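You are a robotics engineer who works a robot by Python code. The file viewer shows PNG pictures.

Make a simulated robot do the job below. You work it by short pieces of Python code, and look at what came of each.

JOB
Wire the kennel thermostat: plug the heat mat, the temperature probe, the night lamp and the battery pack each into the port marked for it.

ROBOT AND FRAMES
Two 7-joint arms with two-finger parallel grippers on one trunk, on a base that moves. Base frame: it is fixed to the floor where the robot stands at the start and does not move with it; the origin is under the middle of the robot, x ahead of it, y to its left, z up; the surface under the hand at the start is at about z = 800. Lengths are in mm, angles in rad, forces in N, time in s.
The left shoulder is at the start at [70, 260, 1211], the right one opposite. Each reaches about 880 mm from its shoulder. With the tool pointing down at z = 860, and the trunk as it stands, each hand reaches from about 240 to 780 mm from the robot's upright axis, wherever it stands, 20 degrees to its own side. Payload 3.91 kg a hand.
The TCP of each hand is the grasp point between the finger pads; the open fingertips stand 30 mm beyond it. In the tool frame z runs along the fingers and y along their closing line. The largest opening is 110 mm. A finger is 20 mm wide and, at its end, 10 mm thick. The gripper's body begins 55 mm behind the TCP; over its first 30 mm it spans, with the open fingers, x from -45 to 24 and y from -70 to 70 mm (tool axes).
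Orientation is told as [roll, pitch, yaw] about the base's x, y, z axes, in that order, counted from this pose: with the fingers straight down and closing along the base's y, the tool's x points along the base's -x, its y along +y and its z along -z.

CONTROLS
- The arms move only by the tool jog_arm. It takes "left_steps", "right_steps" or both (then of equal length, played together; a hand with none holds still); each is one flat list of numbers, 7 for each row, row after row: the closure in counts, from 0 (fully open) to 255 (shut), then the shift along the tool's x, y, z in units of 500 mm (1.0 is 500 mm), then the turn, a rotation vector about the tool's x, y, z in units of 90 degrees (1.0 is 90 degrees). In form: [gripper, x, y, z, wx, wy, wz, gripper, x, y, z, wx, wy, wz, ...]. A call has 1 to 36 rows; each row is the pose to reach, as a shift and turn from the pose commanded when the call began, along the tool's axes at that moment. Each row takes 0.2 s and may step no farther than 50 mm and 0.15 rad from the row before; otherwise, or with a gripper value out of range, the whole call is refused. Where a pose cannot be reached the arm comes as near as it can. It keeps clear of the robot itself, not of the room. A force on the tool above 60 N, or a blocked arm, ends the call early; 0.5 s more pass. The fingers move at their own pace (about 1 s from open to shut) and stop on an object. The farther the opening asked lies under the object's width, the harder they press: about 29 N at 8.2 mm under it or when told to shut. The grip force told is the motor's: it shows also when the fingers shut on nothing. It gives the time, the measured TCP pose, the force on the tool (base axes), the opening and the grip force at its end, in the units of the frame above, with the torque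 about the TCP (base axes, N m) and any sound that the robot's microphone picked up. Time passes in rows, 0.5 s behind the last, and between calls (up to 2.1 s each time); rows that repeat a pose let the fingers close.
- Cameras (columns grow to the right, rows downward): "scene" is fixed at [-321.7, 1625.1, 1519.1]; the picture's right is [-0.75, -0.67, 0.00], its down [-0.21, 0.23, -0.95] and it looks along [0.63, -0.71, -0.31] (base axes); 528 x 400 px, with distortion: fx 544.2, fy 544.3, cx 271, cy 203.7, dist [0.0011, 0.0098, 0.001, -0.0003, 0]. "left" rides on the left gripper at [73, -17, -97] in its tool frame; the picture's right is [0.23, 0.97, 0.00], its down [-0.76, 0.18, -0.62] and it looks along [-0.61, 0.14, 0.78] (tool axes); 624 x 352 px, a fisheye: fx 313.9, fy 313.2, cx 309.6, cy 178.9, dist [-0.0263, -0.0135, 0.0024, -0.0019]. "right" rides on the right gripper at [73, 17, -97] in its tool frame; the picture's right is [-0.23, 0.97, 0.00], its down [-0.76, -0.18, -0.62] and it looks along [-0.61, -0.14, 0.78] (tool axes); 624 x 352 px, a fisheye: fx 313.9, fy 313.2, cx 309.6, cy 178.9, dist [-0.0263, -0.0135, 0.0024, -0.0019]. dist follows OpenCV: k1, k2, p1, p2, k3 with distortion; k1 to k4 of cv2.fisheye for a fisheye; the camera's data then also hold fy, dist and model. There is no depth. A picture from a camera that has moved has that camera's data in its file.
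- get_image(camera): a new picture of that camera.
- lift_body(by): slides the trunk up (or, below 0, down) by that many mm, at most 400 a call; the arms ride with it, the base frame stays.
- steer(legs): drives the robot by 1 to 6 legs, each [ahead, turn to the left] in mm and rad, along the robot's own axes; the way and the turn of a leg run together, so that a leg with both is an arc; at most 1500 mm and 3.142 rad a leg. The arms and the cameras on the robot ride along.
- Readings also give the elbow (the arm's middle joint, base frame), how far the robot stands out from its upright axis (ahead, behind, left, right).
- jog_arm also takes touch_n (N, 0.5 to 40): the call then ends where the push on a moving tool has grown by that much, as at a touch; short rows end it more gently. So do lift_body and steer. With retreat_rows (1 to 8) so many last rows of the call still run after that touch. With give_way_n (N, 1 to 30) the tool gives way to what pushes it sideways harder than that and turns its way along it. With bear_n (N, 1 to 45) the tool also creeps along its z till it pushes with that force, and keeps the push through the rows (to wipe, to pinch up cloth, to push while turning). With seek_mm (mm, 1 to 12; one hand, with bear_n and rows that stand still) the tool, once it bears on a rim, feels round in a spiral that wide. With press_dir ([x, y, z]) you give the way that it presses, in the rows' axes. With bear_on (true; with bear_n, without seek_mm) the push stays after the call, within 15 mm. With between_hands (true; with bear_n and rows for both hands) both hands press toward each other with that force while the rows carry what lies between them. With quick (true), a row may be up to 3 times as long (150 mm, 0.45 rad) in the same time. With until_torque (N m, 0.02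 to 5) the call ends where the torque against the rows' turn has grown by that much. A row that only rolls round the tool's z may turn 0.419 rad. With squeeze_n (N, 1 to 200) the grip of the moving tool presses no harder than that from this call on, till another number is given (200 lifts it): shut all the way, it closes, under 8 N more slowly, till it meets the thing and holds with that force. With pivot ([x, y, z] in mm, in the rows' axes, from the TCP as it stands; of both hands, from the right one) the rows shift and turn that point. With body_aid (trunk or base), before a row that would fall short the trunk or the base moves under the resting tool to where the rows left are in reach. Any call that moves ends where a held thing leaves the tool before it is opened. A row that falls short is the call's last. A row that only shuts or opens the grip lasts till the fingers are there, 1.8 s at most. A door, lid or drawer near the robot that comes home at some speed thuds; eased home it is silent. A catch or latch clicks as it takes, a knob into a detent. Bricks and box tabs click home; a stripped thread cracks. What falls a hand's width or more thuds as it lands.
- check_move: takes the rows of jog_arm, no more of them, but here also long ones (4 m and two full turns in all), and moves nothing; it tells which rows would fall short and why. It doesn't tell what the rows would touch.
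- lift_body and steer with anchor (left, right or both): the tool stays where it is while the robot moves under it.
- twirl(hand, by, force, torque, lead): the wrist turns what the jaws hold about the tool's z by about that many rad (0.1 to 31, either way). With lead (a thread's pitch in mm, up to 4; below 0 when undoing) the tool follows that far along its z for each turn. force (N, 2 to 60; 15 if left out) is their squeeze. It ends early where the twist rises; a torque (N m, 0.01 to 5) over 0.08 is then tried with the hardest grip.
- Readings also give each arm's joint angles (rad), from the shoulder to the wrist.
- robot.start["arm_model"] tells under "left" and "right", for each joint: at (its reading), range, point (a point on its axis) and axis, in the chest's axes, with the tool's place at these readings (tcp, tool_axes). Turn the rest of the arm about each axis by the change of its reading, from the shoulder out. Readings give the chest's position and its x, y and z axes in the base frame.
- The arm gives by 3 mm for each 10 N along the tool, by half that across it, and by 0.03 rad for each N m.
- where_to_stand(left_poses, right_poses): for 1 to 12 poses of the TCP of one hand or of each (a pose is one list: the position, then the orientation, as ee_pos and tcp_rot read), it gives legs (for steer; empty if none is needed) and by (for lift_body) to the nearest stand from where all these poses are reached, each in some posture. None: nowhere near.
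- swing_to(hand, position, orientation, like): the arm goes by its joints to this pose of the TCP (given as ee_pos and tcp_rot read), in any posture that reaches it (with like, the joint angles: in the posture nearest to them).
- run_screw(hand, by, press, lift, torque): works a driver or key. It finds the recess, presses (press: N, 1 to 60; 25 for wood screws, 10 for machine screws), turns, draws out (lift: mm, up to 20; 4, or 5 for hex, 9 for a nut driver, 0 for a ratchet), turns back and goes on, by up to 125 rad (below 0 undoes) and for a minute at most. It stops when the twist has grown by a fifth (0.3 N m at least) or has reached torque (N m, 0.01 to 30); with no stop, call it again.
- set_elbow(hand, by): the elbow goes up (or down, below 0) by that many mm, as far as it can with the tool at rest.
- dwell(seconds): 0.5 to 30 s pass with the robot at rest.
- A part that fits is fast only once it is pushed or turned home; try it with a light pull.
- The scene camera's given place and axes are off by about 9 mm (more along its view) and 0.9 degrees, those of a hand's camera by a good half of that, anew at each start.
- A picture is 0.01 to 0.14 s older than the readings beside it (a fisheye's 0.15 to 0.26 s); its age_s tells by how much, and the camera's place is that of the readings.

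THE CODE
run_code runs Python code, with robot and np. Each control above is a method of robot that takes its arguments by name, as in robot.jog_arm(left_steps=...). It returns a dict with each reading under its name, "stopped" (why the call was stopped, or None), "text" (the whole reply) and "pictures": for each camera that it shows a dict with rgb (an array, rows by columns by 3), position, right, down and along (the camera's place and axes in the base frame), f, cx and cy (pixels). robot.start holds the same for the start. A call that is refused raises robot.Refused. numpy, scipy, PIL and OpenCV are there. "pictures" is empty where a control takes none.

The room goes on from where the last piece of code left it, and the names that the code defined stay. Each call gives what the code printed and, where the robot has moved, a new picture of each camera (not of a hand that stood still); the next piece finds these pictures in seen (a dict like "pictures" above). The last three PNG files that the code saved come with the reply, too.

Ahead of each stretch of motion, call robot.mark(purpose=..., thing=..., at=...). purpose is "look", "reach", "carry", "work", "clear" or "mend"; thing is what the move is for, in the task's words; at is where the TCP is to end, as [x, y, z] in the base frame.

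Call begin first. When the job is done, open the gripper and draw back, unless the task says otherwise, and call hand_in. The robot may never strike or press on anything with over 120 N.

Request:
begin()

```text
The code runs in /workdir/runs/start0.
t: 0.0
left_ee_pos: [547.7, 236.5, 1092.6]
left_tcp_rot: [0.0, 0.003, 0.0]
left_contact_force: [0.3, -1.0, -0.2]
left_wrist_torque: [-0.03, -0.01, -0.02]
left_grip_width: 109.9
left_gripper_force: 0.1
left_joint angles: [2.056, 0.489, -1.894, 1.641, -1.459, 0.419, 2.677]
left_elbow: [383.3, 413.6, 1362.3]
right_ee_pos: [353.9, -155.2, 1103.2]
right_tcp_rot: [0.002, 0.0, 0.0]
right_contact_force: [0.8, -0.4, 0.5]
right_wrist_torque: [0.01, 0.03, 0.02]
right_grip_width: 110.1
right_gripper_force: 0.1
right_joint angles: [2.142, 0.452, -1.614, 2.421, -1.302, 0.489, -2.688]
right_elbow: [371.4, -397.5, 1398.5]
trunk travel left (down, up): [-721.0, 219.0]
robot x, y, heading: [-0.3, -0.8, 0.005]
stands out: [600.0, 284.0, 488.0, 464.0]
chest position: [-0.5, 0.7, 1211.4]
chest axes: [[1.0, 0.0, -0.0002], [0.0, 1.0, 0.0], [0.0002, 0.0, 1.0]]
at 0 s; pictures: scene, right, left
```

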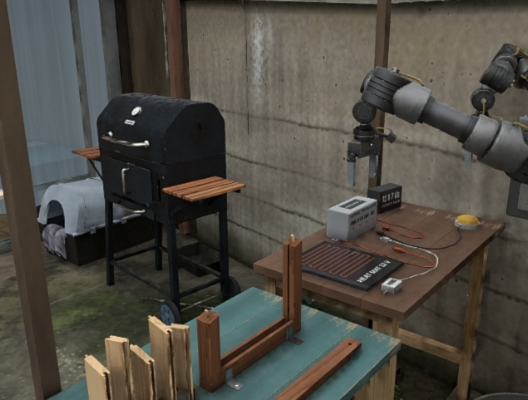

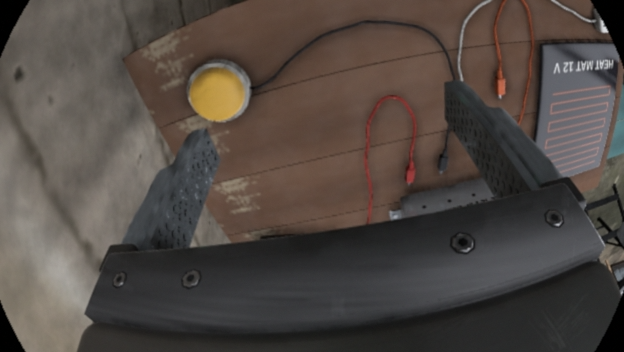

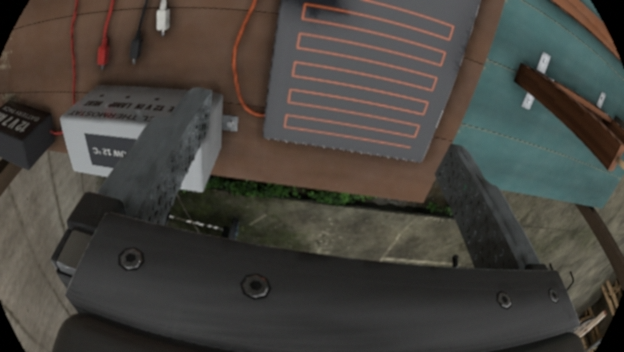

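```python
import cv2, json
from PIL import Image
print(robot.start.keys())
for k,p in robot.start['pictures'].items():
    print(k,{a:(b if a!='rgb' else b.shape) for a,b in p.items()})
print(robot.start['arm_model'])
def up(p,name,box=None,s=3):
    im=p['rgb'] if isinstance(p,dict) else p
    if box: im=im[box[1]:box[3],box[0]:box[2]]
    Image.fromarray(cv2.resize(np.ascontiguousarray(im),None,fx=s,fy=s,interpolation=cv2.INTER_CUBIC)).save(name)
P0=robot.start['pictures']
up(P0['scene'],'a.png',(240,160,528,330),5)
up(P0['right'],'b.png',None,2.5)
up(P0['left'],'c.png',None,2.5)
```

```text
dict_keys(['stopped', 'text', 't', 'left_ee_pos', 'left_tcp_rot', 'left_contact_force', 'left_wrist_torque', 'left_grip_width', 'left_gripper_force', 'left_joint angles', 'left_elbow', 'right_ee_pos', 'right_tcp_rot', 'right_contact_force', 'right_wrist_torque', 'right_grip_width', 'right_gripper_force', 'right_joint angles', 'right_elbow', 'trunk travel left (down, up)', 'robot x, y, heading', 'stands out', 'chest position', 'chest axes', 'pictures', 'arm_model'])
scene {'position': array([-321.7, 1625.1, 1519.1]), 'right': array([-0.7457, -0.6662,  0.    ]), 'down': array([-0.2077,  0.2325, -0.9502]), 'along': array([ 0.633 , -0.7086, -0.3118]), 'f': 544.2, 'cx': 271.0, 'cy': 203.7, 'fy': 544.3, 'dist': array([ 0.0011,  0.0098,  0.001 , -0.0003,  0.    ]), 'model': 'radial', 'age_s': 0.12, 'rgb': (400, 528, 3)}
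right {'position': array([ 281.2, -138.2, 1200. ]), 'right': array([0.2271, 0.9738, 0.0029]), 'down': array([ 0.7604, -0.1792,  0.6243]), 'along': array([ 0.6086, -0.1396, -0.7812]), 'f': 313.9, 'cx': 309.6, 'cy': 178.9, 'fy': 313.2, 'dist': array([-0.0263, -0.0135,  0.0024, -0.0019]), 'model': 'fisheye', 'age_s': 0.24, 'rgb': (352, 624, 3)}
left {'position': array([ 475. ,  221.3, 1188.7]), 'right': array([-2.260e-01,  9.741e-01,  2.000e-04]), 'down': array([0.7636, 0.1771, 0.6209]), 'along': array([ 0.6048,  0.1406, -0.7839]), 'f': 313.9, 'cx': 309.6, 'cy': 178.9, 'fy': 313.2, 'dist': array([-0.0263, -0.0135,  0.0024, -0.0019]), 'model': 'fisheye', 'age_s': 0.17, 'rgb': (352, 624, 3)}
{'left': {'at': [2.05582, 0.48922, -1.89316, 1.64148, -1.45997, 0.41888, 2.67716], 'range': [[-1.15192, 2.96706], [-0.40143, 2.56563], [-2.56563, 2.56563], [0.03491, 2.51327], [-1.46608, 1.46608], [-2.00713, 2.00713], [-3.00197, 3.00197]], 'point': [[69.8, 187.8, 0.1], [69.8, 260.1, 0.1], [158.4, 313.5, 46.8], [382.1, 412.0, 153.6], [520.1, 223.1, 142.7], [548.2, 237.2, 71.8], [548.1, 237.2, 16.8]], 'axis': [[0.0, -1.0, 0.0], [-0.4663, 0.0, 0.8846], [-0.7809, -0.4699, -0.4116], [0.3106, 0.2796, -0.9085], [-0.8172, -0.4096, -0.4055], [-0.4481, 0.894, 0.0002], [0.0012, 0.0004, 1.0]], 'slides': [False, False, False, False, False, False, False], 'tcp': [548.0, 237.2, -118.2], 'tool_axes': [[-1.0, -0.0002, 0.0012], [-0.0002, 1.0, -0.0004], [-0.0012, -0.0004, -1.0]]}, 'right': {'at': [2.141, 0.45187, -1.61408, 2.42042, -1.30202, 0.48782, -2.68746], 'range': [[-1.15192, 2.96706], [-0.40143, 2.56563], [-2.56563, 2.56563], [0.03491, 2.51327], [-1.46608, 1.46608], [-2.00713, 2.00713], [-3.00197, 3.00197]], 'point': [[69.8, -187.8, 0.1], [69.8, -260.2, 0.1], [155.7, -309.8, 55.2], [368.4, -397.6, 190.1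], [320.9, -171.7, 150.5], [353.6, -155.7, 82.1], [353.7, -155.6, 27.1]], 'axis': [[0.0, -1.0, 0.0], [0.54, 0.0, -0.8417], [0.7572, -0.4367, 0.4857], [-0.5236, 0.0389, 0.8511], [0.7933, 0.3866, 0.4703], [-0.4387, 0.8986, 0.0012], [0.0011, 0.0019, -1.0]], 'slides': [False, False, False, False, False, False, False], 'tcp': [353.8, -155.3, -107.9], 'tool_axes': [[-1.0, 0.0, -0.0011], [0.0, 1.0, 0.0019], [0.0011, 0.0019, -1.0]]}}
at 0 s; pictures: a.png, b.png, c.png
```

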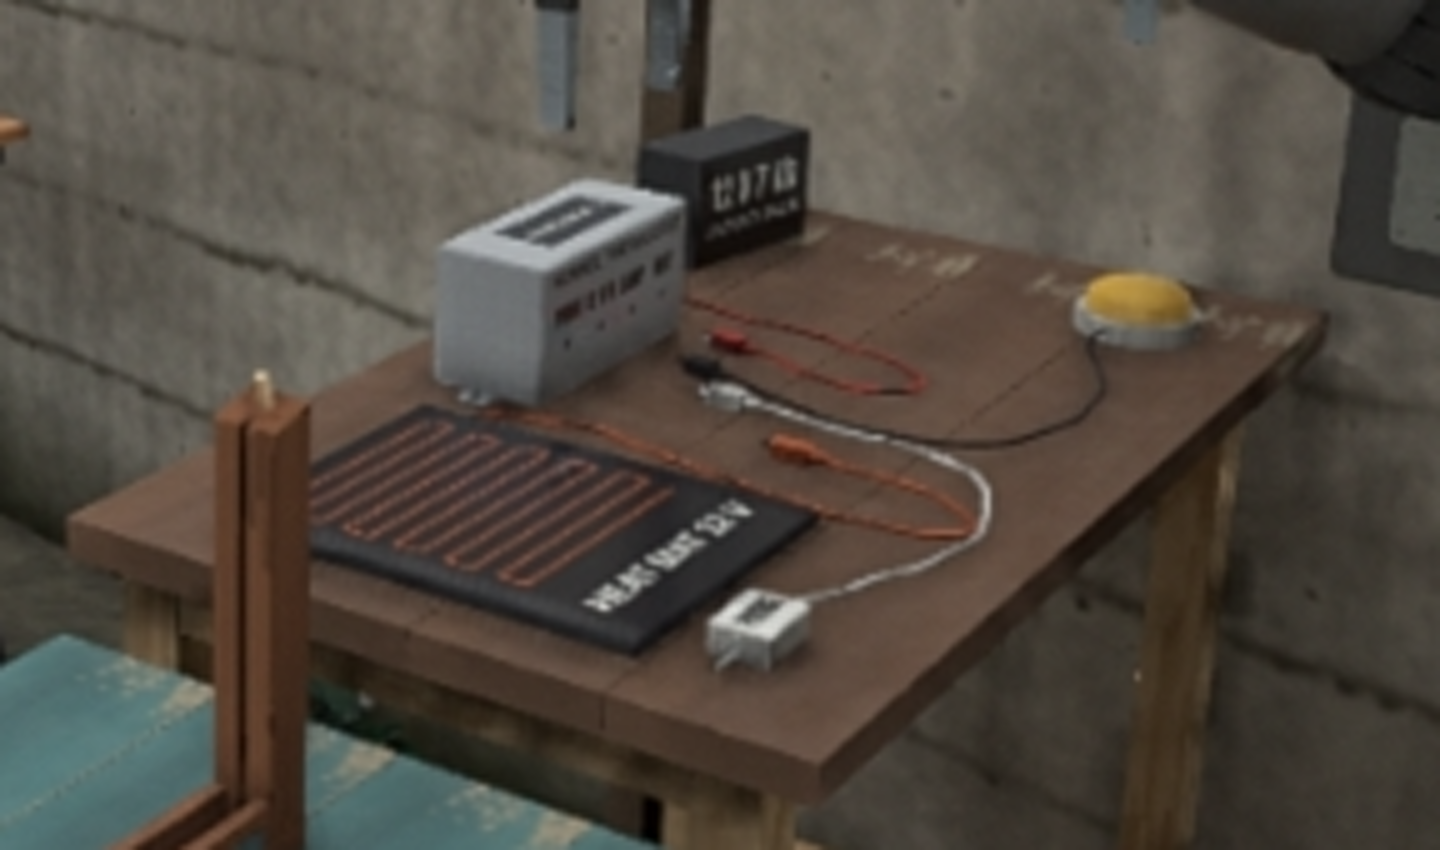

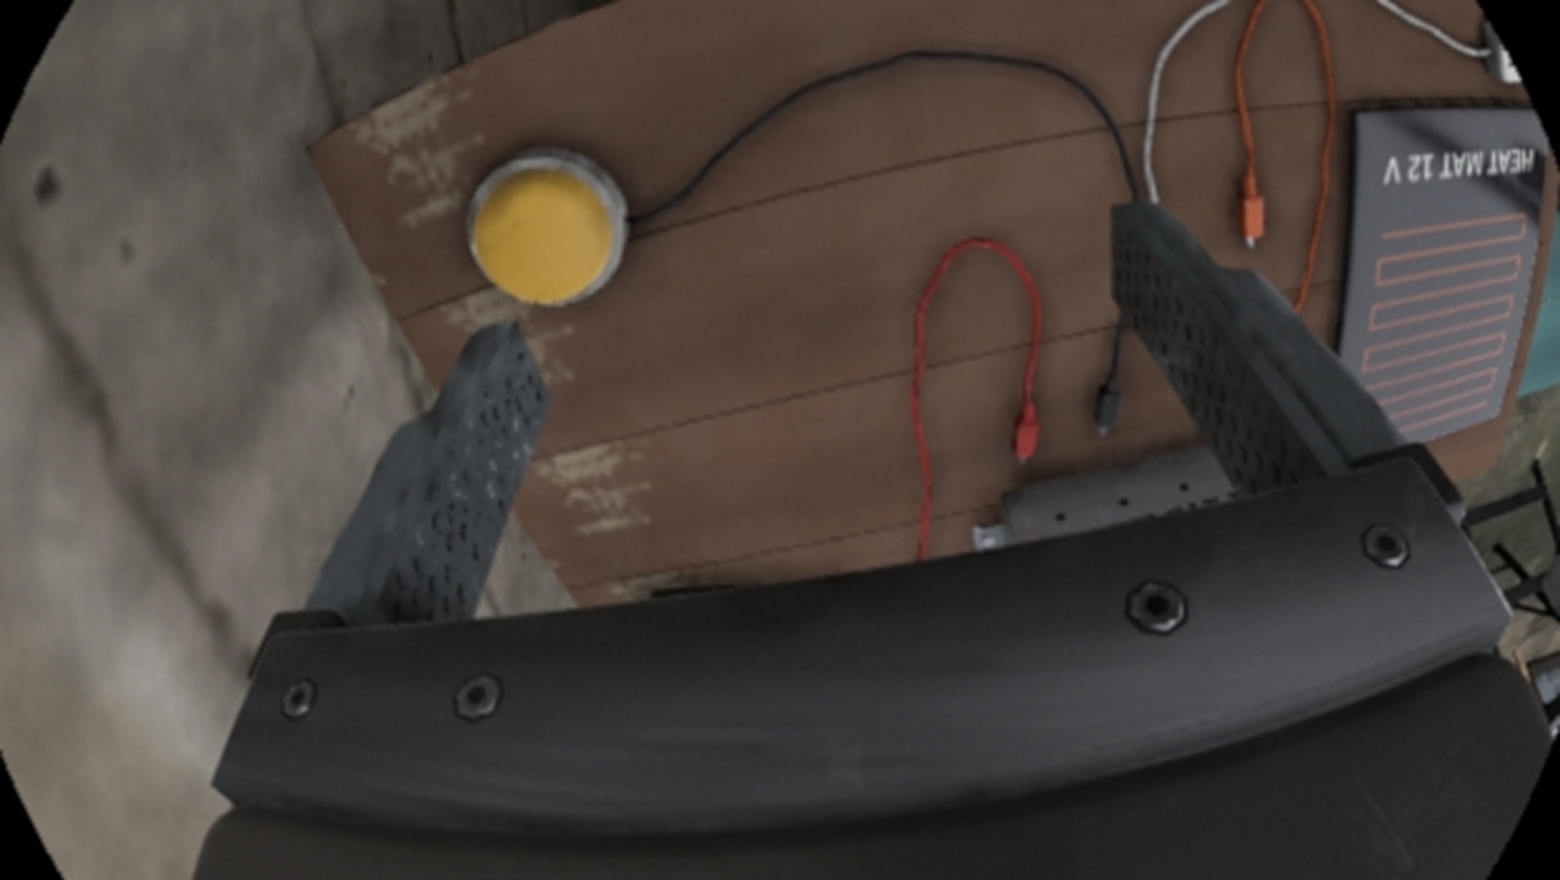

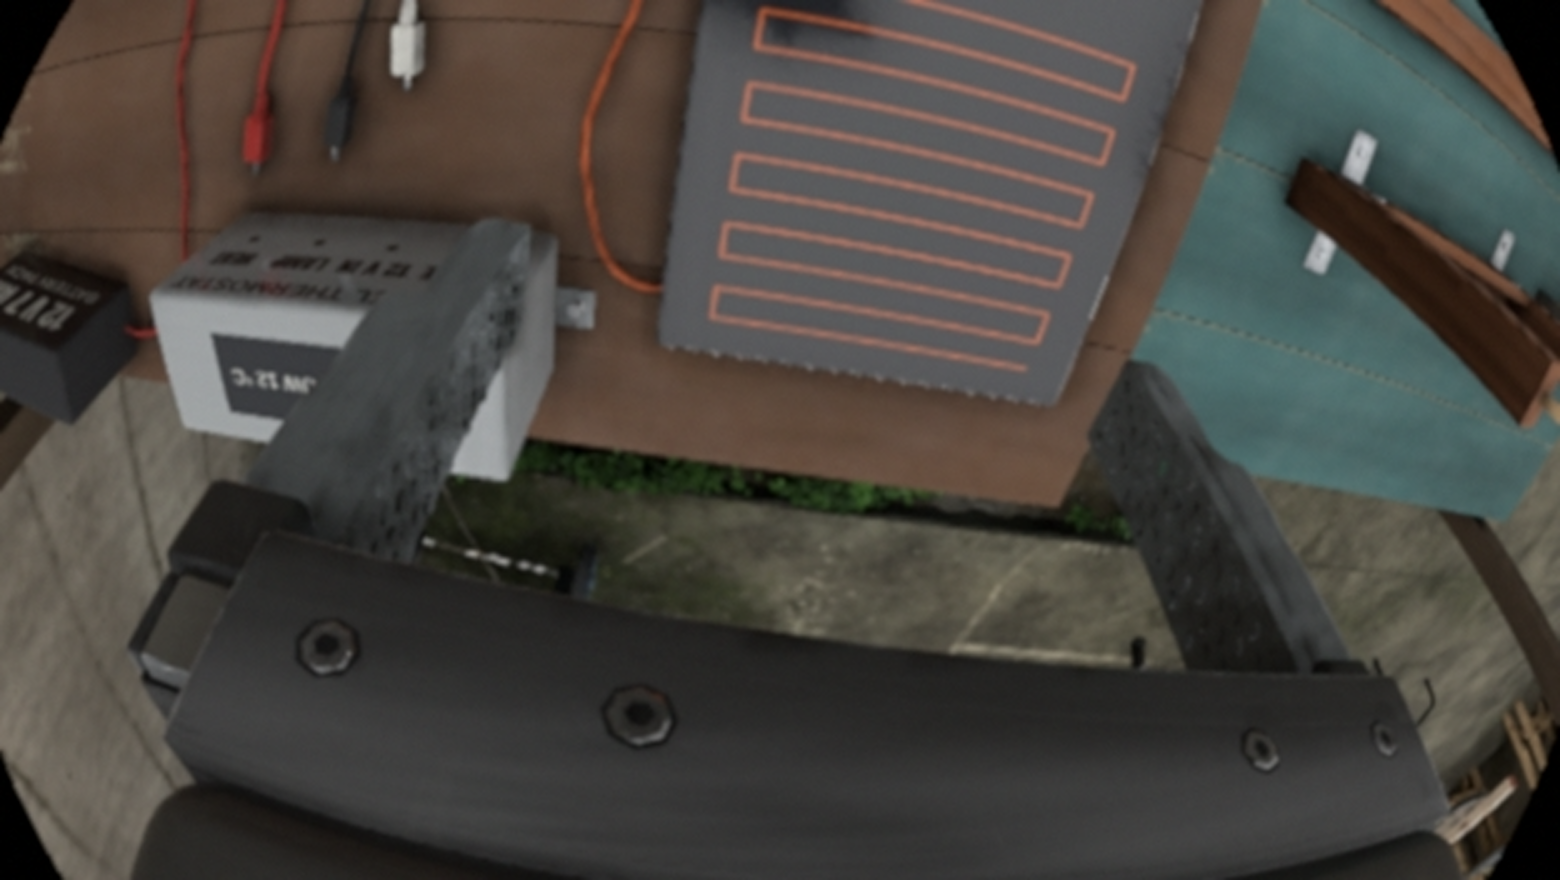

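```python
from scipy.spatial.transform import Rotation as Rot
from scipy.optimize import least_squares
np.set_printoptions(precision=3,suppress=True,linewidth=150)
def camR(p):
    R=np.array([p['right'],p['down'],p['along']],float).T
    u,s,vt=np.linalg.svd(R); return u@vt
def K(p): return np.array([[p['f'],0,p['cx']],[0,p.get('fy',p['f']),p['cy']],[0,0,1.]])
def ray(p,uv):
    a=np.array(uv,float).reshape(-1,1,2)
    if p['model']=='fisheye': n=cv2.fisheye.undistortPoints(a,K(p),np.array(p['dist'],float))
    else: n=cv2.undistortPoints(a,K(p),np.array(p['dist'],float))
    n=n.reshape(-1,2); d=np.c_[n,np.ones(len(n))]@camR(p).T
    d/=np.linalg.norm(d,axis=1)[:,None]
    return d[0] if np.ndim(uv)==1 else d
def proj(p,X):
    X=np.array(X,float); sh=X.shape
    c=(X.reshape(-1,3)-p['position'])@camR(p)
    if p['model']=='fisheye':
        r=np.hypot(c[:,0],c[:,1])+1e-12; th=np.arctan2(r,c[:,2]); k=p['dist']
        td=th*(1+k[0]*th**2+k[1]*th**4+k[2]*th**6+k[3]*th**8)
        td=np.where(th>1.45,10,td)
        uv=np.c_[p['f']*td*c[:,0]/r+p['cx'],p['fy']*td*c[:,1]/r+p['cy']]
    else:
        x=c[:,0]/c[:,2];y=c[:,1]/c[:,2];k=p['dist'];r2=x*x+y*y
        f=1+k[0]*r2+k[1]*r2**2+k[4]*r2**3
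        xd=x*f+2*k[2]*x*y+k[3]*(r2+2*x*x); yd=y*f+k[2]*(r2+2*y*y)+2*k[3]*x*y
        uv=np.c_[p['f']*xd+p['cx'],p['fy']*yd+p['cy']]
    return uv.reshape(sh[:-1]+(2,))
def onz(p,uv,z):
    d=ray(p,uv); return p['position']+d*((z-p['position'][2])/d[...,2])[...,None]
def tri(obs):
    A=np.zeros((3,3));b=np.zeros(3)
    for p,uv in obs:
        d=ray(p,uv);M=np.eye(3)-np.outer(d,d);A+=M;b+=M@p['position']
    X=np.linalg.solve(A,b)
    return X,[np.round(proj(p,X)-uv,1) for p,uv in obs]
def plane_view(p,o,ex,ey,w,h,s):
    u,v=np.meshgrid(np.arange(int(w*s))/s,np.arange(int(h*s))/s)
    X=np.array(o,float)+u[...,None]*np.array(ex,float)+v[...,None]*np.array(ey,float)
    m=proj(p,X).astype(np.float32)
    return cv2.remap(p['rgb'],m[...,0],m[...,1],cv2.INTER_CUBIC)
def top(p,z,x0,x1,y0,y1,s,name=None,grid=50):
    im=plane_view(p,[x1,y1,z],[0,-1,0],[-1,0,0],y1-y0,x1-x0,s).copy()
    if grid:
      for x in np.arange(np.ceil(x0/grid)*grid,x1+1,grid):
        r=int((x1-x)*s); cv2.putText(im,str(int(x)),(2,r),0,0.45,(0,255,0),1)
        for y in np.arange(np.ceil(y0/grid)*grid,y1+1,grid):
            c=int((y1-y)*s); cv2.drawMarker(im,(c,r),(0,255,0),0,5)
      for y in np.arange(np.ceil(y0/grid)*grid,y1+1,grid):
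        cv2.putText(im,str(int(y)),(int((y1-y)*s),12),0,0.45,(0,255,0),1)
    if name: Image.fromarray(im).save(name)
    return im
def px(u,v,s,box=(0,0)): return np.array([(u+.5)/s-.5+box[0],(v+.5)/s-.5+box[1]])
L,Rr,S=P0['left'],P0['right'],P0['scene']
for n,l,r,s in [('port heat',(254,239),(1060,517),(662,294)),('port lamp',(320,242),(1123,502),(633,309)),('port 12V',(392,247),(1184,487),(601,327)),('red tip',(255,175),(1023,464),(706,338)),('black tip',(335,158),(1102,434),(679,360))]:
    print(n,tri([(L,px(*l,2.5)),(Rr,px(*r,2.5))]),tri([(L,px(*l,2.5)),(Rr,px(*r,2.5)),(S,px(*s,5,(240,160)))]))
top(L,800,200,850,-450,500,1.5,'a.png');top(Rr,800,200,850,-450,500,1.5,'b.png');top(S,800,200,850,-450,500,1.5,'c.png')
```

```text
port heat (array([661.951, -30.954, 842.422]), [array([ 0.4, -0.6]), array([-0.1,  0.6])]) (array([660.674, -31.211, 842.8  ]), [array([ 0. , -1.3]), array([-0.2,  0.2]), array([-0.4, -0.2])])
port lamp (array([659.901,  15.133, 841.842]), [array([ 0.2, -0.3]), array([-0.1,  0.3])]) (array([657.397,  14.685, 843.773]), [array([-0.8, -1.4]), array([0.2, 0. ]), array([-0.6, -0. ])])
port 12V (array([656.807,  61.281, 843.02 ]), [array([ 0.2, -0.2]), array([-0. ,  0.2])]) (array([654.803,  60.704, 843.97 ]), [array([-0.5, -1.4]), array([-0. , -0.2]), array([-0.6, -0.2])])
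red tip (array([636.044, -49.148, 811.939]), [array([ 0.3, -0.5]), array([-0.1,  0.5])]) (array([634.317, -49.845, 811.126]), [array([ 0.2, -1.8]), array([-0.6, -0.5]), array([-0.9, -0.6])])
black tip (array([623.114,   8.234, 810.599]), [array([ 0., -0.]), array([-0.,  0.])]) (array([621.13 ,   7.749, 811.906]), [array([-0.7, -1.1]), array([ 0. , -0.4]), array([-0.6, -0.1])])
at 0 s; pictures: a.png, b.png, c.png
```

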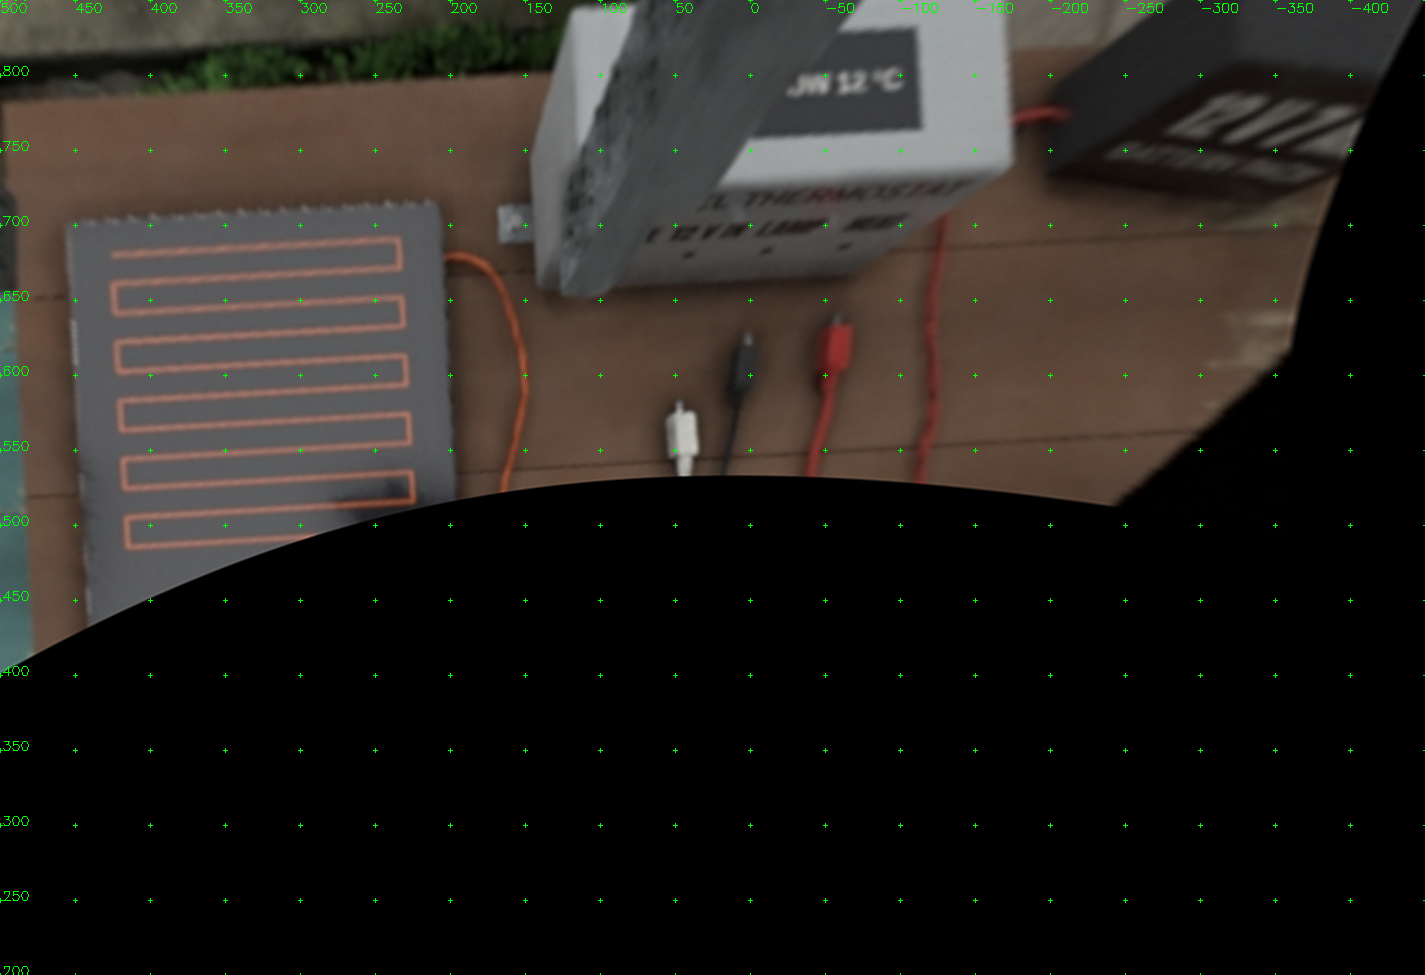

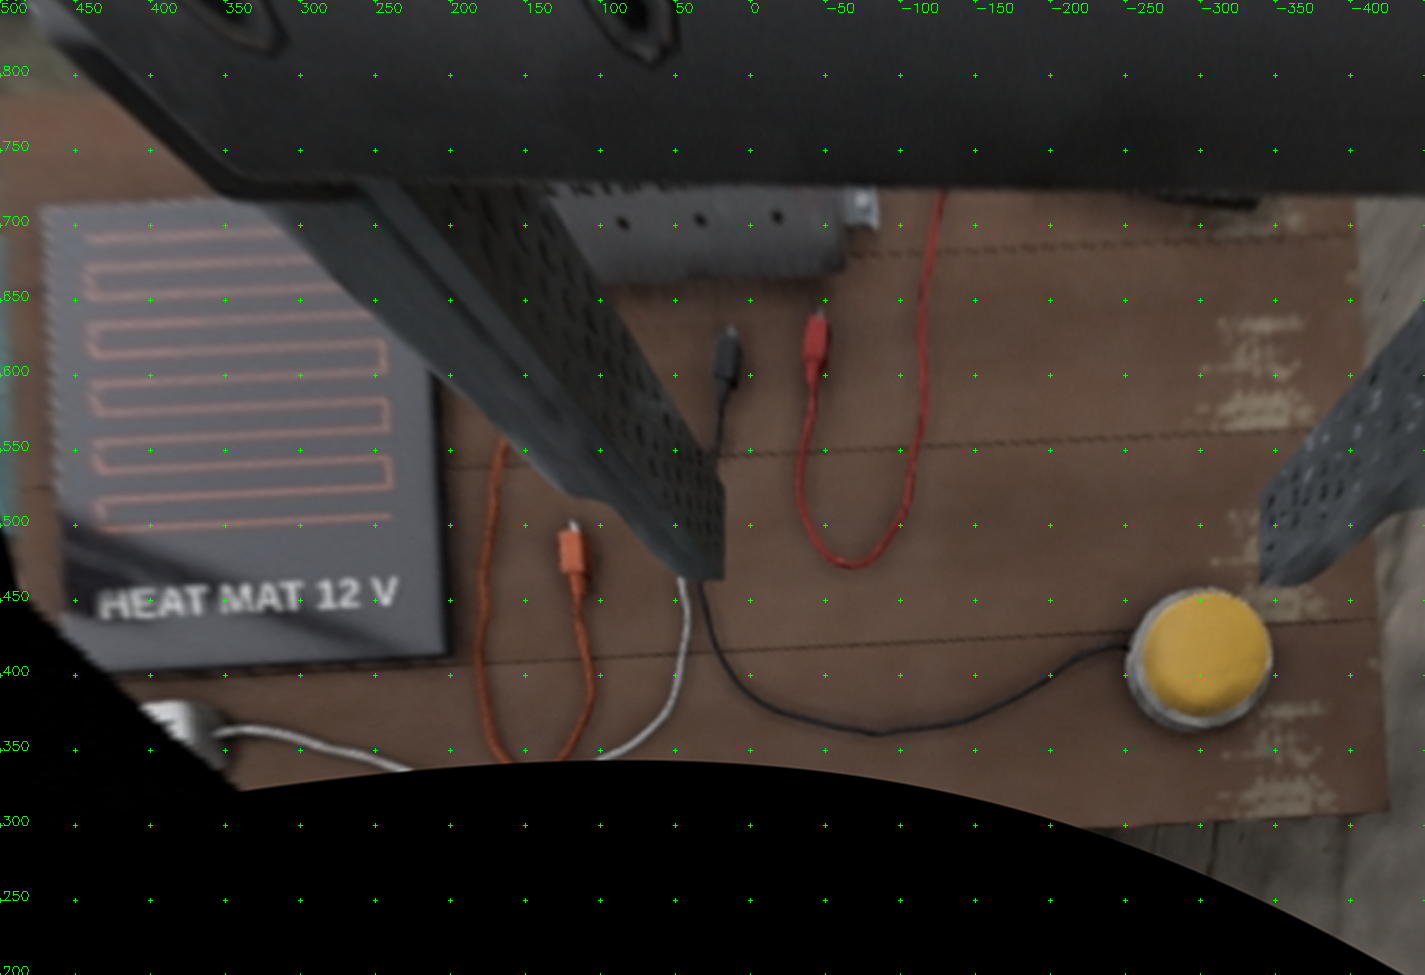

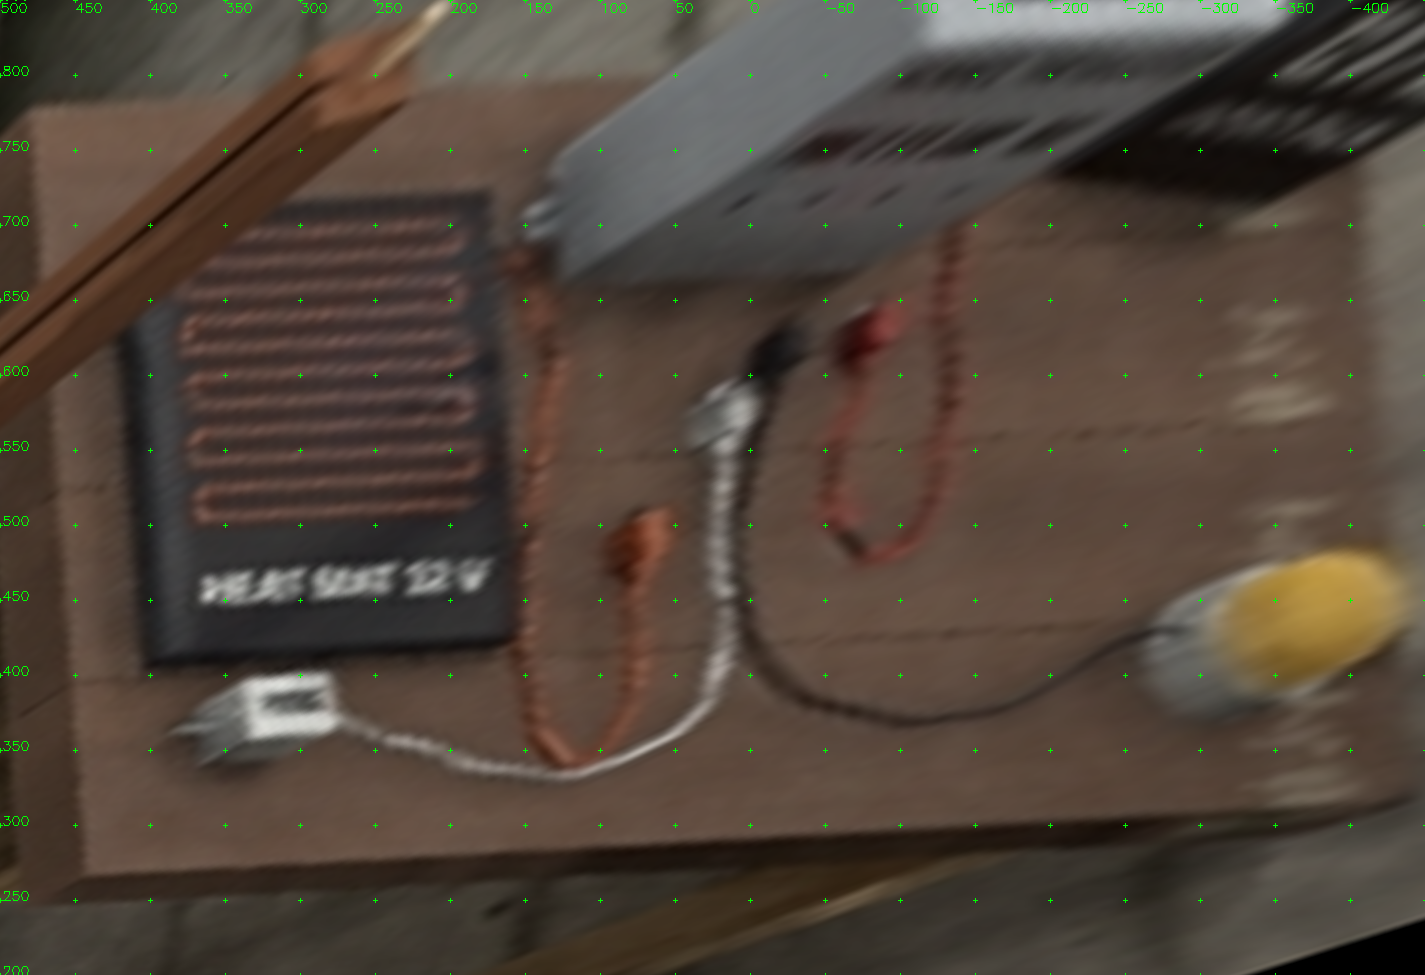

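```python
yawB=0.045
nB=np.array([np.cos(yawB),np.sin(yawB),0]); tB=np.array([-np.sin(yawB),np.cos(yawB),0]); ez=np.array([0,0,1.])
F0=np.array([659.5,15,842])
def onplane(p,uv,o,n):
    d=ray(p,uv); return p['position']+d*((o-p['position'])@n/(d@n))
print('top right front',onplane(L,px(153,290,2.5),F0,nB),onplane(S,px(686,198,5,(240,160)),F0,nB),'top left',onplane(S,px(543,276,5,(240,160)),F0,nB),'bottom left',onplane(S,px(540,402,5,(240,160)),F0,nB), 'probe',onplane(S,px(567,344,5,(240,160)),F0,nB))
ims=[plane_view(p,F0+tB*140+ez*85,-tB,-ez,240,135,3.5) for p in (L,S,Rr)]
Image.fromarray(np.vstack(ims)).save('a.png')
R0=np.diag([-1.,1,-1])
def RM(rpy): return Rot.from_euler('xyz',rpy).as_matrix()@R0
def RPY(R): return Rot.from_matrix(R@R0).as_euler('xyz')
last=robot.start
def pose(h,r=None):
    r=r or last
    return np.array(r[h+'_ee_pos'],float),RM(r[h+'_tcp_rot'])
def cnt(w): return float(np.clip(255*(1-w/110),0,255))
def row(p0,Ra,p,R,g):
    return [g]+list(Ra.T@(np.array(p)-p0)/500)+list(Rot.from_matrix(Ra.T@R).as_rotvec()/(np.pi/2))
def chk(h,ps):
    p0,Ra=pose(h); st=[]
    for p,rpy in ps: st+=row(p0,Ra,p,RM(rpy),0)
    r=robot.check_move(**{h+'_steps':[float(x) for x in st]}); print(r['text'])
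for t in (0,-0.26,-0.45):
    print(t)
    chk('left',[([470,105,930],[0,t,0.1]),([475,105,832],[0,t,0.1]),([500,0,900],[0,t,0.05]),([635,-32,866],[0,t,yawB]),([555,48,900],[0,t,0.1]),([555,48,832],[0,t,0.1]),([632,107,866],[0,t,yawB]),([600,10,832],[0,t,-0.1])])
    chk('right',[([600,-48,930],[0,t,-0.1]),([612,-48,832],[0,t,-0.1]),([560,-230,900],[0,t,0.3]),([560,60,900],[0,t,yawB]),([635,61,866],[0,t,yawB])])
print('orange',tri([(Rr,px(1252,217,2.5)),(S,px(790,447,5,(240,160)))]),onz(Rr,px(1252,217,2.5),810),onz(Rr,px(1250,245,2.5),808),onz(Rr,px(1250,175,2.5),808))
```

```text
top right front [662.895 -60.39  907.949] [663.062 -64.091 908.053] top left [654.073 135.528 901.282] bottom left [654.247 131.651 807.141] probe [655.738  98.533 840.608]
0
left hand would fall short: row 1, 2, 3 (row 1: joint 5, 7 at its end (1 is at the shoulder); short by 109.0 mm and 0.052 rad; another posture of the arm reaches the last pose; with body_aid the robot looks for a place from which the rows are in reach)
right hand would fall short: row 2, 3, 4, 5 (row 2: joint 3, 7 at its end (1 is at the shoulder); short by 99.0 mm and 0.0 rad; another posture of the arm reaches the last pose; with body_aid the robot looks for a place from which the rows are in reach)
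-0.26
left hand would fall short: row 1, 2, 3, 4, 5 (row 1: joint 5, 7 at its end (1 is at the shoulder); short by 135.0 mm and 0.175 rad; another posture of the arm reaches the last pose; with body_aid the robot looks for a place from which the rows are in reach)
right hand would fall short: row 3, 4, 5 (row 3: joint 3, 7 at its end (1 is at the shoulder); short by 191.0 mm and 0.384 rad; another posture of the arm reaches the last pose; with body_aid the robot looks for a place from which the rows are in reach)
-0.45
left hand would fall short: row 1, 2, 3, 4, 5, 6 (row 1: joint 5, 7 at its end (1 is at the shoulder); short by 149.0 mm and 0.314 rad; another posture of the arm reaches the last pose; with body_aid the robot looks for a place from which the rows are in reach)
right hand would fall short: row 3, 4, 5 (row 3: joint 3, 7 at its end (1 is at the shoulder); short by 160.0 mm and 0.332 rad; another posture of the arm reaches the last pose; with body_aid the robot looks for a place from which the rows are in reach)
orange (array([473.668, 107.327, 816.669]), [array([-0.1, -0.2]), array([-0.1, -0.1])]) [477.331 111.75  810.   ] [497.577 112.757 808.   ] [450.216 110.238 808.   ]
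at 0 s; pictures: scene, a.png
```

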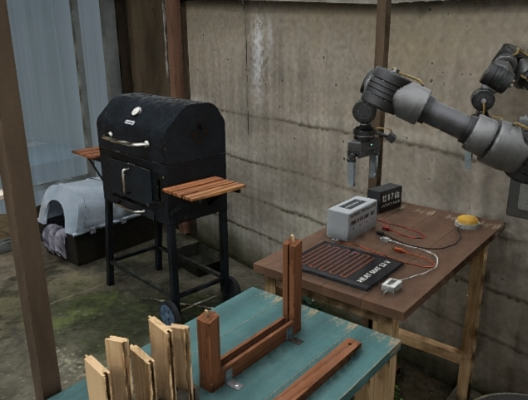

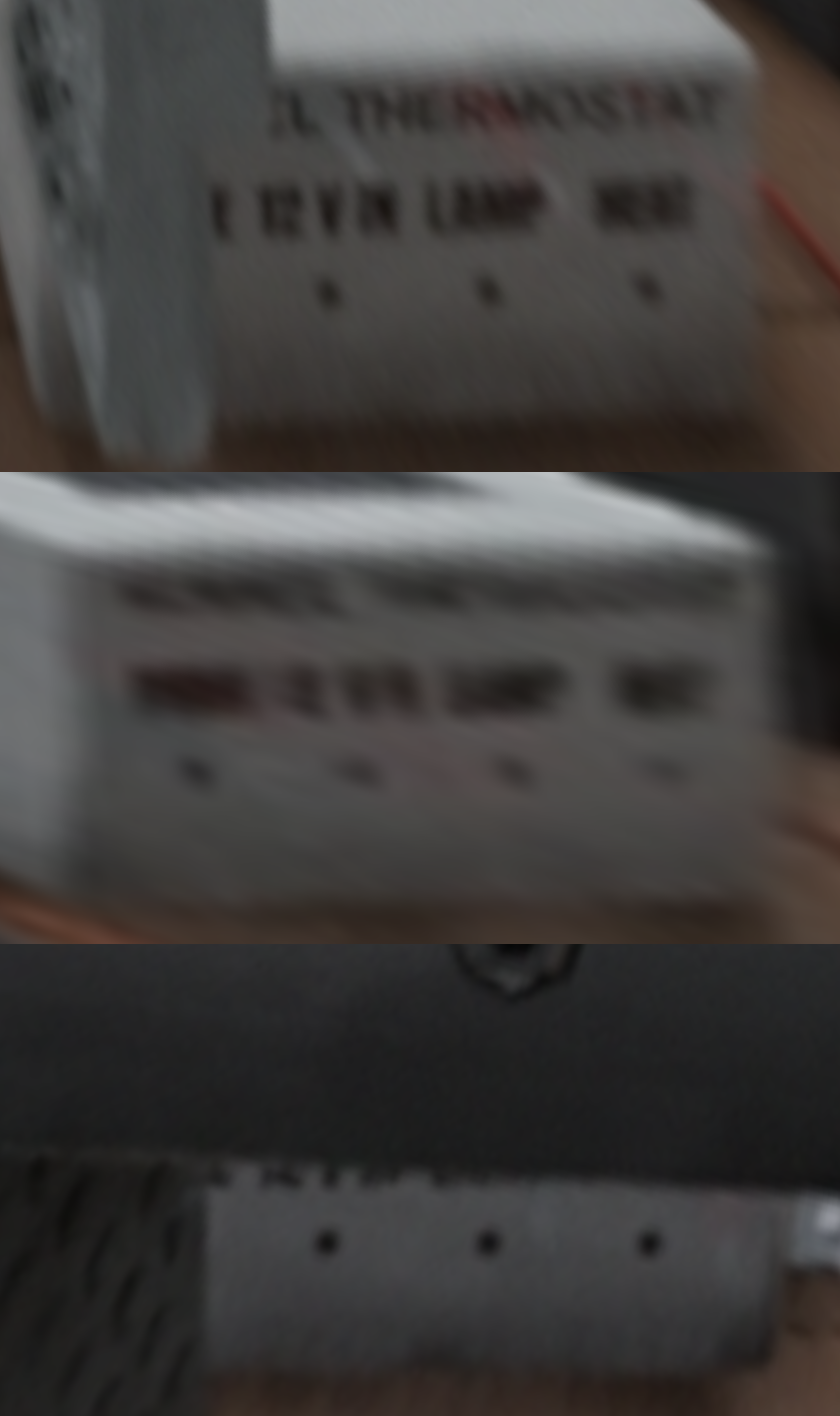

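```python
AM=robot.start['arm_model']
def rv(a,t):
    Kx=np.array([[0,-a[2],a[1]],[a[2],0,-a[0]],[-a[1],a[0],0]]); return np.eye(3)+np.sin(t)*Kx+(1-np.cos(t))*Kx@Kx
def fk(h,q,chest=None,full=False):
    m=AM[h]; R=np.eye(3); t=np.array(chest if chest is not None else last['chest position'],float); pts=[];axs=[]
    for i in range(7):
        a=np.array(m['axis'][i]);a=a/np.linalg.norm(a);pt=np.array(m['point'][i])
        pts.append(R@pt+t);axs.append(R@a)
        Ri=rv(a,q[i]-m['at'][i]); t=t+R@(pt-Ri@pt); R=R@Ri
    p=R@np.array(m['tcp'])+t; Rt=R@np.array(m['tool_axes']).T
    return (p,Rt,np.array(pts),np.array(axs)) if full else (p,Rt)
def ik(h,p,R,q0,chest=None,w=0.0):
    rg=np.array(AM[h]['range']); mid=rg.mean(1); hw=(rg[:,1]-rg[:,0])/2
    def f(q):
        a,b=fk(h,q,chest); return np.r_[(a-p),300*Rot.from_matrix(b@R.T).as_rotvec(),w*((q-mid)/hw)**4]
    def J(q):
        a,b,pts,axs=fk(h,q,chest,True); return np.vstack([np.cross(axs,a-pts).T,300*axs.T,np.diag(w*4*((q-mid)/hw)**3/hw)])
    s=least_squares(f,np.clip(q0,rg[:,0]+1e-3,rg[:,1]-1e-3),J,bounds=(rg[:,0],rg[:,1]),max_nfev=80)
    return s.x,np.linalg.norm(s.fun[:6]),np.min(np.minimum(s.x-rg[:,0],rg[:,1]-s.x))
rng=np.random.default_rng(0)
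def sols(h,p,rpy,chest=None,n=25):
    rg=np.array(AM[h]['range']); out=[]
    for i in range(n):
        q,e,mg=ik(h,np.array(p,float),RM(rpy),rng.uniform(rg[:,0],rg[:,1]),chest,w=3)
        if e<1 and not any(np.abs(q-o[0]).max()<0.3 for o in out): out.append((q,mg))
    return out
for t in (0,-0.3):
  for h,p in [('left',[475,110,832]),('left',[635,-32,866]),('left',[632,107,866]),('right',[475,110,832]),('right',[612,-48,832]),('right',[635,61,866])]:
    print(t,h,p)
    for q,mg in sols(h,p,[0,t,0.04]): print('    ',q,round(mg,2),fk(h,q,None,True)[2][3].round())
```

```text
0 left [475, 110, 832]
     [ 1.81   0.048 -2.453  1.802 -0.678  0.06  -3.002] 0.0 [ 443.  259. 1278.]
0 left [635, -32, 866]
0 left [632, 107, 866]
     [ 0.772 -0.152 -0.331  1.188  0.316 -1.982  0.091] 0.03 [350. 194. 965.]
     [ 1.575  0.029 -1.999  0.933 -1.221  0.253  2.559] 0.24 [ 448.  244. 1200.]
0 right [475, 110, 832]
     [ 1.439 -0.331 -1.836  1.082 -1.317 -0.006  2.959] 0.04 [ 413. -108. 1158.]
     [ 0.571 -0.373 -0.824  1.305  0.477 -1.994  0.391] 0.01 [ 273. -100.  934.]
0 right [612, -48, 832]
     [ 0.733 -0.226 -0.432  1.119  0.413 -1.897  0.034] 0.11 [ 335. -162.  958.]
     [ 1.49  -0.09  -1.963  0.845 -1.225  0.189  2.515] 0.24 [ 441. -197. 1170.]
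0 right [635, 61, 866]
     [ 1.136 -0.394 -0.195  0.381 -0.764 -1.546  1.161] 0.01 [ 397. -109. 1093.]
-0.3 left [475, 110, 832]
     [ 1.649  0.15  -2.188  1.952 -1.041 -0.433 -2.919] 0.08 [ 447.  293. 1223.]
     [ 0.322  0.102 -0.65   1.991  0.225 -1.962  0.48 ] 0.05 [212. 281. 860.]
-0.3 left [635, -32, 866]
     [ 0.753 -0.28  -0.518  1.156 -0.072 -1.69   0.693] 0.12 [335. 142. 968.]
     [ 1.428 -0.191 -1.651  0.822 -1.282 -0.325  2.595] 0.18 [ 431.  159. 1157.]
     [ 0.83  -0.29  -0.352  1.031 -0.841 -1.662  1.327] 0.11 [354. 142. 990.]
-0.3 left [632, 107, 866]
     [ 0.648 -0.067 -0.486  1.449  0.402 -1.812  0.126] 0.19 [319. 221. 928.]
     [ 1.506  0.19  -1.793  1.301 -1.205 -0.274  2.713] 0.26 [ 445.  302. 1180.]
-0.3 right [475, 110, 832]
     [ 0.549 -0.245 -1.03   1.503  0.363 -1.846  0.658] 0.16 [ 271. -142.  912.]
     [ 1.579 -0.37  -2.081  1.389 -1.117 -0.199 -2.968] 0.03 [ 412.  -97. 1199.]
-0.3 right [612, -48, 832]
     [ 0.599 -0.135 -0.564  1.394  0.396 -1.724  0.146] 0.27 [ 301. -192.  919.]
     [ 1.405  0.081 -1.736  1.231 -1.208 -0.364  2.652] 0.26 [ 443. -260. 1144.]
-0.3 right [635, 61, 866]
     [ 0.951 -0.304 -0.44   0.839 -1.057 -1.51   1.546] 0.1 [ 376. -134. 1027.]
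     [ 1.382 -0.262 -1.518  0.678 -1.285 -0.42   2.395] 0.14 [ 421. -132. 1146.]
at 0 s; pictures: none, as the robot has not moved
```

```python
import time
def best(h,p,rpy,q0,chest):
    q,e,mg=ik(h,np.array(p,float),RM(rpy),q0,chest,w=3)
    return q,(mg if e<1.5 else -e/100)
PL=[([475,110,832],.05),([635,-32,866],.045),([560,48,832],.05),([632,107,866],.045),([603,12,832],-.13),([635,15,866],.045)]
PR=[([612,-48,832],-.12),([560,-230,900],0),([635,61,866],.045),([475,110,832],.05),([635,-32,866],.045),([603,12,832],-.13),([635,15,866],.045),([632,107,866],.045)]
q0=np.array([1.5,0.1,-1.8,1.2,-1.25,-0.2,2.7])
t0=time.time()
for dz in (80,0,-80,-160):
  for t in (-0.1,-0.25,-0.4,-0.55):
    ch=np.array(last['chest position'])+[0,0,dz]
    print(dz,t,np.array([best('left',p,[0,t,y],q0,ch)[1] for p,y in PL]).round(2),np.array([best('right',p,[0,t,y],q0,ch)[1] for p,y in PR]).round(2))
print('elbow low')
q0=np.array([0.65,-0.1,-0.5,1.4,0.2,-1.7,0.4])
for dz in (160,80,0,-80):
  for t in (-0.25,-0.4,-0.55,-0.7):
    ch=np.array(last['chest position'])+[0,0,dz]
    print(dz,t,np.array([best('left',p,[0,t,y],q0,ch)[1] for p,y in PL]).round(2),np.array([best('right',p,[0,t,y],q0,ch)[1] for p,y in PR]).round(2))
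print(time.time()-t0)
```

```text
80 -0.1 [ 0.03 -0.06  0.24  0.27  0.24  0.12] [ 0.22  0.31 -0.2   0.08  0.22  0.18  0.02 -0.21]
80 -0.25 [0.   0.17 0.23 0.28 0.28 0.26] [0.21 0.32 0.12 0.11 0.27 0.24 0.22 0.  ]
80 -0.4 [0.   0.25 0.19 0.28 0.4  0.33] [0.41 0.34 0.2  0.22 0.35 0.31 0.3  0.08]
80 -0.55 [-0.02  0.32  0.55  0.57  0.5   0.42] [0.5  0.36 0.28 0.3  0.48 0.38 0.39 0.16]
0 -0.1 [-0.15  0.03  0.12  0.25  0.25  0.21] [ 0.22  0.26 -0.08  0.    0.24  0.18  0.12 -0.33]
0 -0.25 [-0.28  0.18  0.04  0.26  0.26  0.21] [ 0.21  0.21  0.1  -0.05  0.25  0.17  0.23  0.01]
0 -0.4 [-0.37  0.17  0.    0.26  0.26  0.21] [ 0.17  0.17  0.18 -0.17  0.25  0.14  0.23  0.07]
0 -0.55 [-0.42  0.26  0.    0.24  0.25  0.18] [ 0.15  0.14  0.24 -0.24  0.24  0.31  0.2   0.15]
-80 -0.1 [-0.37  0.08  0.    0.25  0.25  0.21] [ 0.14  0.21 -0.02 -0.13  0.24  0.13  0.16 -0.27]
-80 -0.25 [-0.53  0.18 -0.03  0.19  0.25  0.19] [ 0.05  0.13  0.12 -0.3   0.24  0.02  0.22 -0.1 ]
-80 -0.4 [-0.65  0.14 -0.18  0.11  0.19  0.1 ] [ 0.    0.06  0.19 -0.46  0.19  0.    0.21  0.05]
-80 -0.55 [-0.74  0.07 -0.29  0.05  0.15  0.03] [-0.04  0.    0.18 -0.58  0.14 -0.1   0.15  0.12]
-160 -0.1 [-0.49  0.07  0.    0.24  0.25  0.21] [ 0.09  0.2  -0.02 -0.23  0.23  0.06  0.15 -0.27]
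-160 -0.25 [-0.66  0.17 -0.15  0.14  0.18  0.14] [ 0.    0.12  0.11 -0.43  0.21  0.    0.22 -0.1 ]
-160 -0.4 [-0.82  0.07 -0.32  0.05  0.09  0.04] [-0.06  0.04  0.18 -0.61  0.12 -0.12  0.13  0.04]
-160 -0.55 [-0.94  0.   -0.47  0.    0.02  0.  ] [-0.21 -0.02  0.09 -0.78  0.04 -0.28  0.05  0.1 ]
elbow low
160 -0.25 [0.48 0.12 0.42 0.45 0.31 0.26] [ 0.35  0.37  0.01  0.17  0.31  0.21  0.19 -0.22]
160 -0.4 [0.66 0.21 0.5  0.54 0.4  0.34] [ 0.42  0.49  0.14  0.23  0.4   0.29  0.28 -0.07]
160 -0.55 [0.68 0.28 0.56 0.61 0.47 0.41] [0.48 0.71 0.22 0.28 0.48 0.34 0.36 0.05]
160 -0.7 [0.7  0.32 0.57 0.65 0.5  0.45] [0.5  0.77 0.27 0.28 0.52 0.36 0.41 0.11]
80 -0.25 [0.25 0.17 0.3  0.31 0.29 0.25] [0.32 0.13 0.12 0.14 0.27 0.24 0.22 0.  ]
80 -0.4 [0.38 0.25 0.41 0.42 0.39 0.33] [0.41 0.27 0.2  0.23 0.36 0.31 0.3  0.08]
80 -0.55 [0.49 0.32 0.55 0.57 0.5  0.42] [0.5  0.43 0.28 0.3  0.48 0.38 0.39 0.16]
80 -0.7 [0.54 0.38 0.63 0.69 0.57 0.5 ] [0.57 0.6  0.34 0.33 0.56 0.43 0.46 0.22]
0 -0.25 [0.   0.1  0.14 0.16 0.2  0.18] [ 0.24 -0.21  0.08  0.13  0.2   0.17  0.13  0.01]
0 -0.4 [0.13 0.17 0.24 0.27 0.26 0.24] [0.33 0.04 0.14 0.2  0.26 0.25 0.19 0.07]
0 -0.55 [0.25 0.26 0.35 0.39 0.36 0.33] [0.42 0.19 0.23 0.27 0.33 0.34 0.28 0.15]
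0 -0.7 [0.34 0.36 0.44 0.52 0.53 0.44] [0.51 0.36 0.32 0.33 0.48 0.43 0.41 0.22]
-80 -0.25 [-0.53  0.1  -0.15 -0.06  0.06  0.05] [ 0.03 -0.71  0.04 -0.14  0.03  0.06  0.08 -0.2 ]
-80 -0.4 [-0.26  0.16  0.03  0.07  0.16  0.13] [ 0.12 -0.4   0.1   0.    0.12  0.14  0.17  0.01]
-80 -0.55 [0.   0.22 0.13 0.18 0.28 0.22] [ 0.22 -0.09  0.17  0.08  0.23  0.22  0.25  0.09]
-80 -0.7 [0.11 0.31 0.23 0.3  0.4  0.32] [0.31 0.11 0.25 0.14 0.35 0.29 0.33 0.17]
5.522423267364502
at 0 s; pictures: none, as the robot has not moved
```

```python
TILT=-0.38
ch=np.array(last['chest position'])+[0,0,110]
qlow=np.array([0.65,-0.1,-0.5,1.4,0.2,-1.7,0.4])
for h,PP in (('left',[([440,108,925],.05)]+PL+[([500,-30,900],.05),([520,48,900],.05)]),('right',[([570,-42,925],-.12),([604,-46,835],-.12),([580,-230,900],0),([560,61,900],0.045),([635,61,866],.045)])):
    for p,y in PP:
        q,mg=best(h,p,[0,TILT,y],qlow,ch); pts=fk(h,q,ch,True)[2]
        print(h,p,q,round(mg,2),pts[3].round(),pts[4].round())
chk('left',[(np.array(last['left_ee_pos'])-[0,0,110],last['left_tcp_rot'])])
chk('right',[(np.array(last['right_ee_pos'])-[0,0,110],last['right_tcp_rot'])])
a=top(L,812,540,660,-90,80,5,grid=20);b=top(Rr,812,540,660,-90,80,5,grid=20)
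Image.fromarray(np.vstack([a,b])).save('a.png')
```

```text
left [440, 108, 925] [ 0.268  0.21  -0.791  2.088  0.18  -1.878  0.684] 0.13 [190. 318. 966.] [ 323.  149. 1058.]
left [475, 110, 832] [ 0.212  0.168 -0.742  1.778  0.236 -1.553  0.568] 0.45 [171. 304. 958.] [341. 145. 985.]
left [635, -32, 866] [ 0.887 -0.162 -0.883  0.803 -0.765 -1.162  1.618] 0.24 [ 368.  176. 1103.] [ 553.   35. 1072.]
left [560, 48, 832] [ 0.554  0.044 -0.704  1.327 -0.81  -1.389  1.539] 0.45 [ 289.  257. 1012.] [ 478.  120. 1021.]
left [632, 107, 866] [ 0.671  0.068 -0.526  1.185 -0.888 -1.328  1.407] 0.47 [ 326.  271. 1042.] [ 540.  177. 1055.]
left [603, 12, 832] [ 0.77   0.003 -0.907  1.047 -0.851 -1.112  1.556] 0.4 [ 347.  238. 1063.] [ 529.   92. 1040.]
left [635, 15, 866] [ 0.833 -0.059 -0.806  0.951 -0.857 -1.208  1.629] 0.34 [ 362.  216. 1084.] [ 555.   84. 1070.]
left [500, -30, 900] [ 0.483 -0.062 -0.984  1.595  0.276 -1.725  0.757] 0.28 [259. 212. 996.] [ 380.   17. 1045.]
left [520, 48, 900] [ 0.418  0.041 -0.821  1.702  0.305 -1.718  0.564] 0.29 [243. 254. 984.] [ 392.   83. 1042.]
right [570, -42, 925] [ 0.529 -0.031 -0.761  1.555  0.333 -1.725  0.538] 0.28 [ 279. -227. 1007.] [ 439.  -66. 1066.]
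right [604, -46, 835] [ 0.705  0.021 -0.788  1.112 -0.812 -1.276  1.651] 0.42 [ 332. -246. 1047.] [ 522. -111. 1035.]
right [580, -230, 900] [ 0.348  0.045 -0.261  1.673  0.543 -1.64  -0.279] 0.37 [ 227. -269.  976.] [ 443. -209. 1044.]
right [560, 61, 900] [ 0.582 -0.19  -0.702  1.303 -0.473 -1.568  1.154] 0.21 [ 291. -168. 1027.] [ 464.  -14. 1065.]
right [635, 61, 866] [ 0.905 -0.219 -0.896  0.724 -0.698 -1.112  1.49 ] 0.18 [ 368. -154. 1112.] [ 550.  -12. 1072.]
every row is in reach
every row is in reach
at 0 s; pictures: scene, a.png
```

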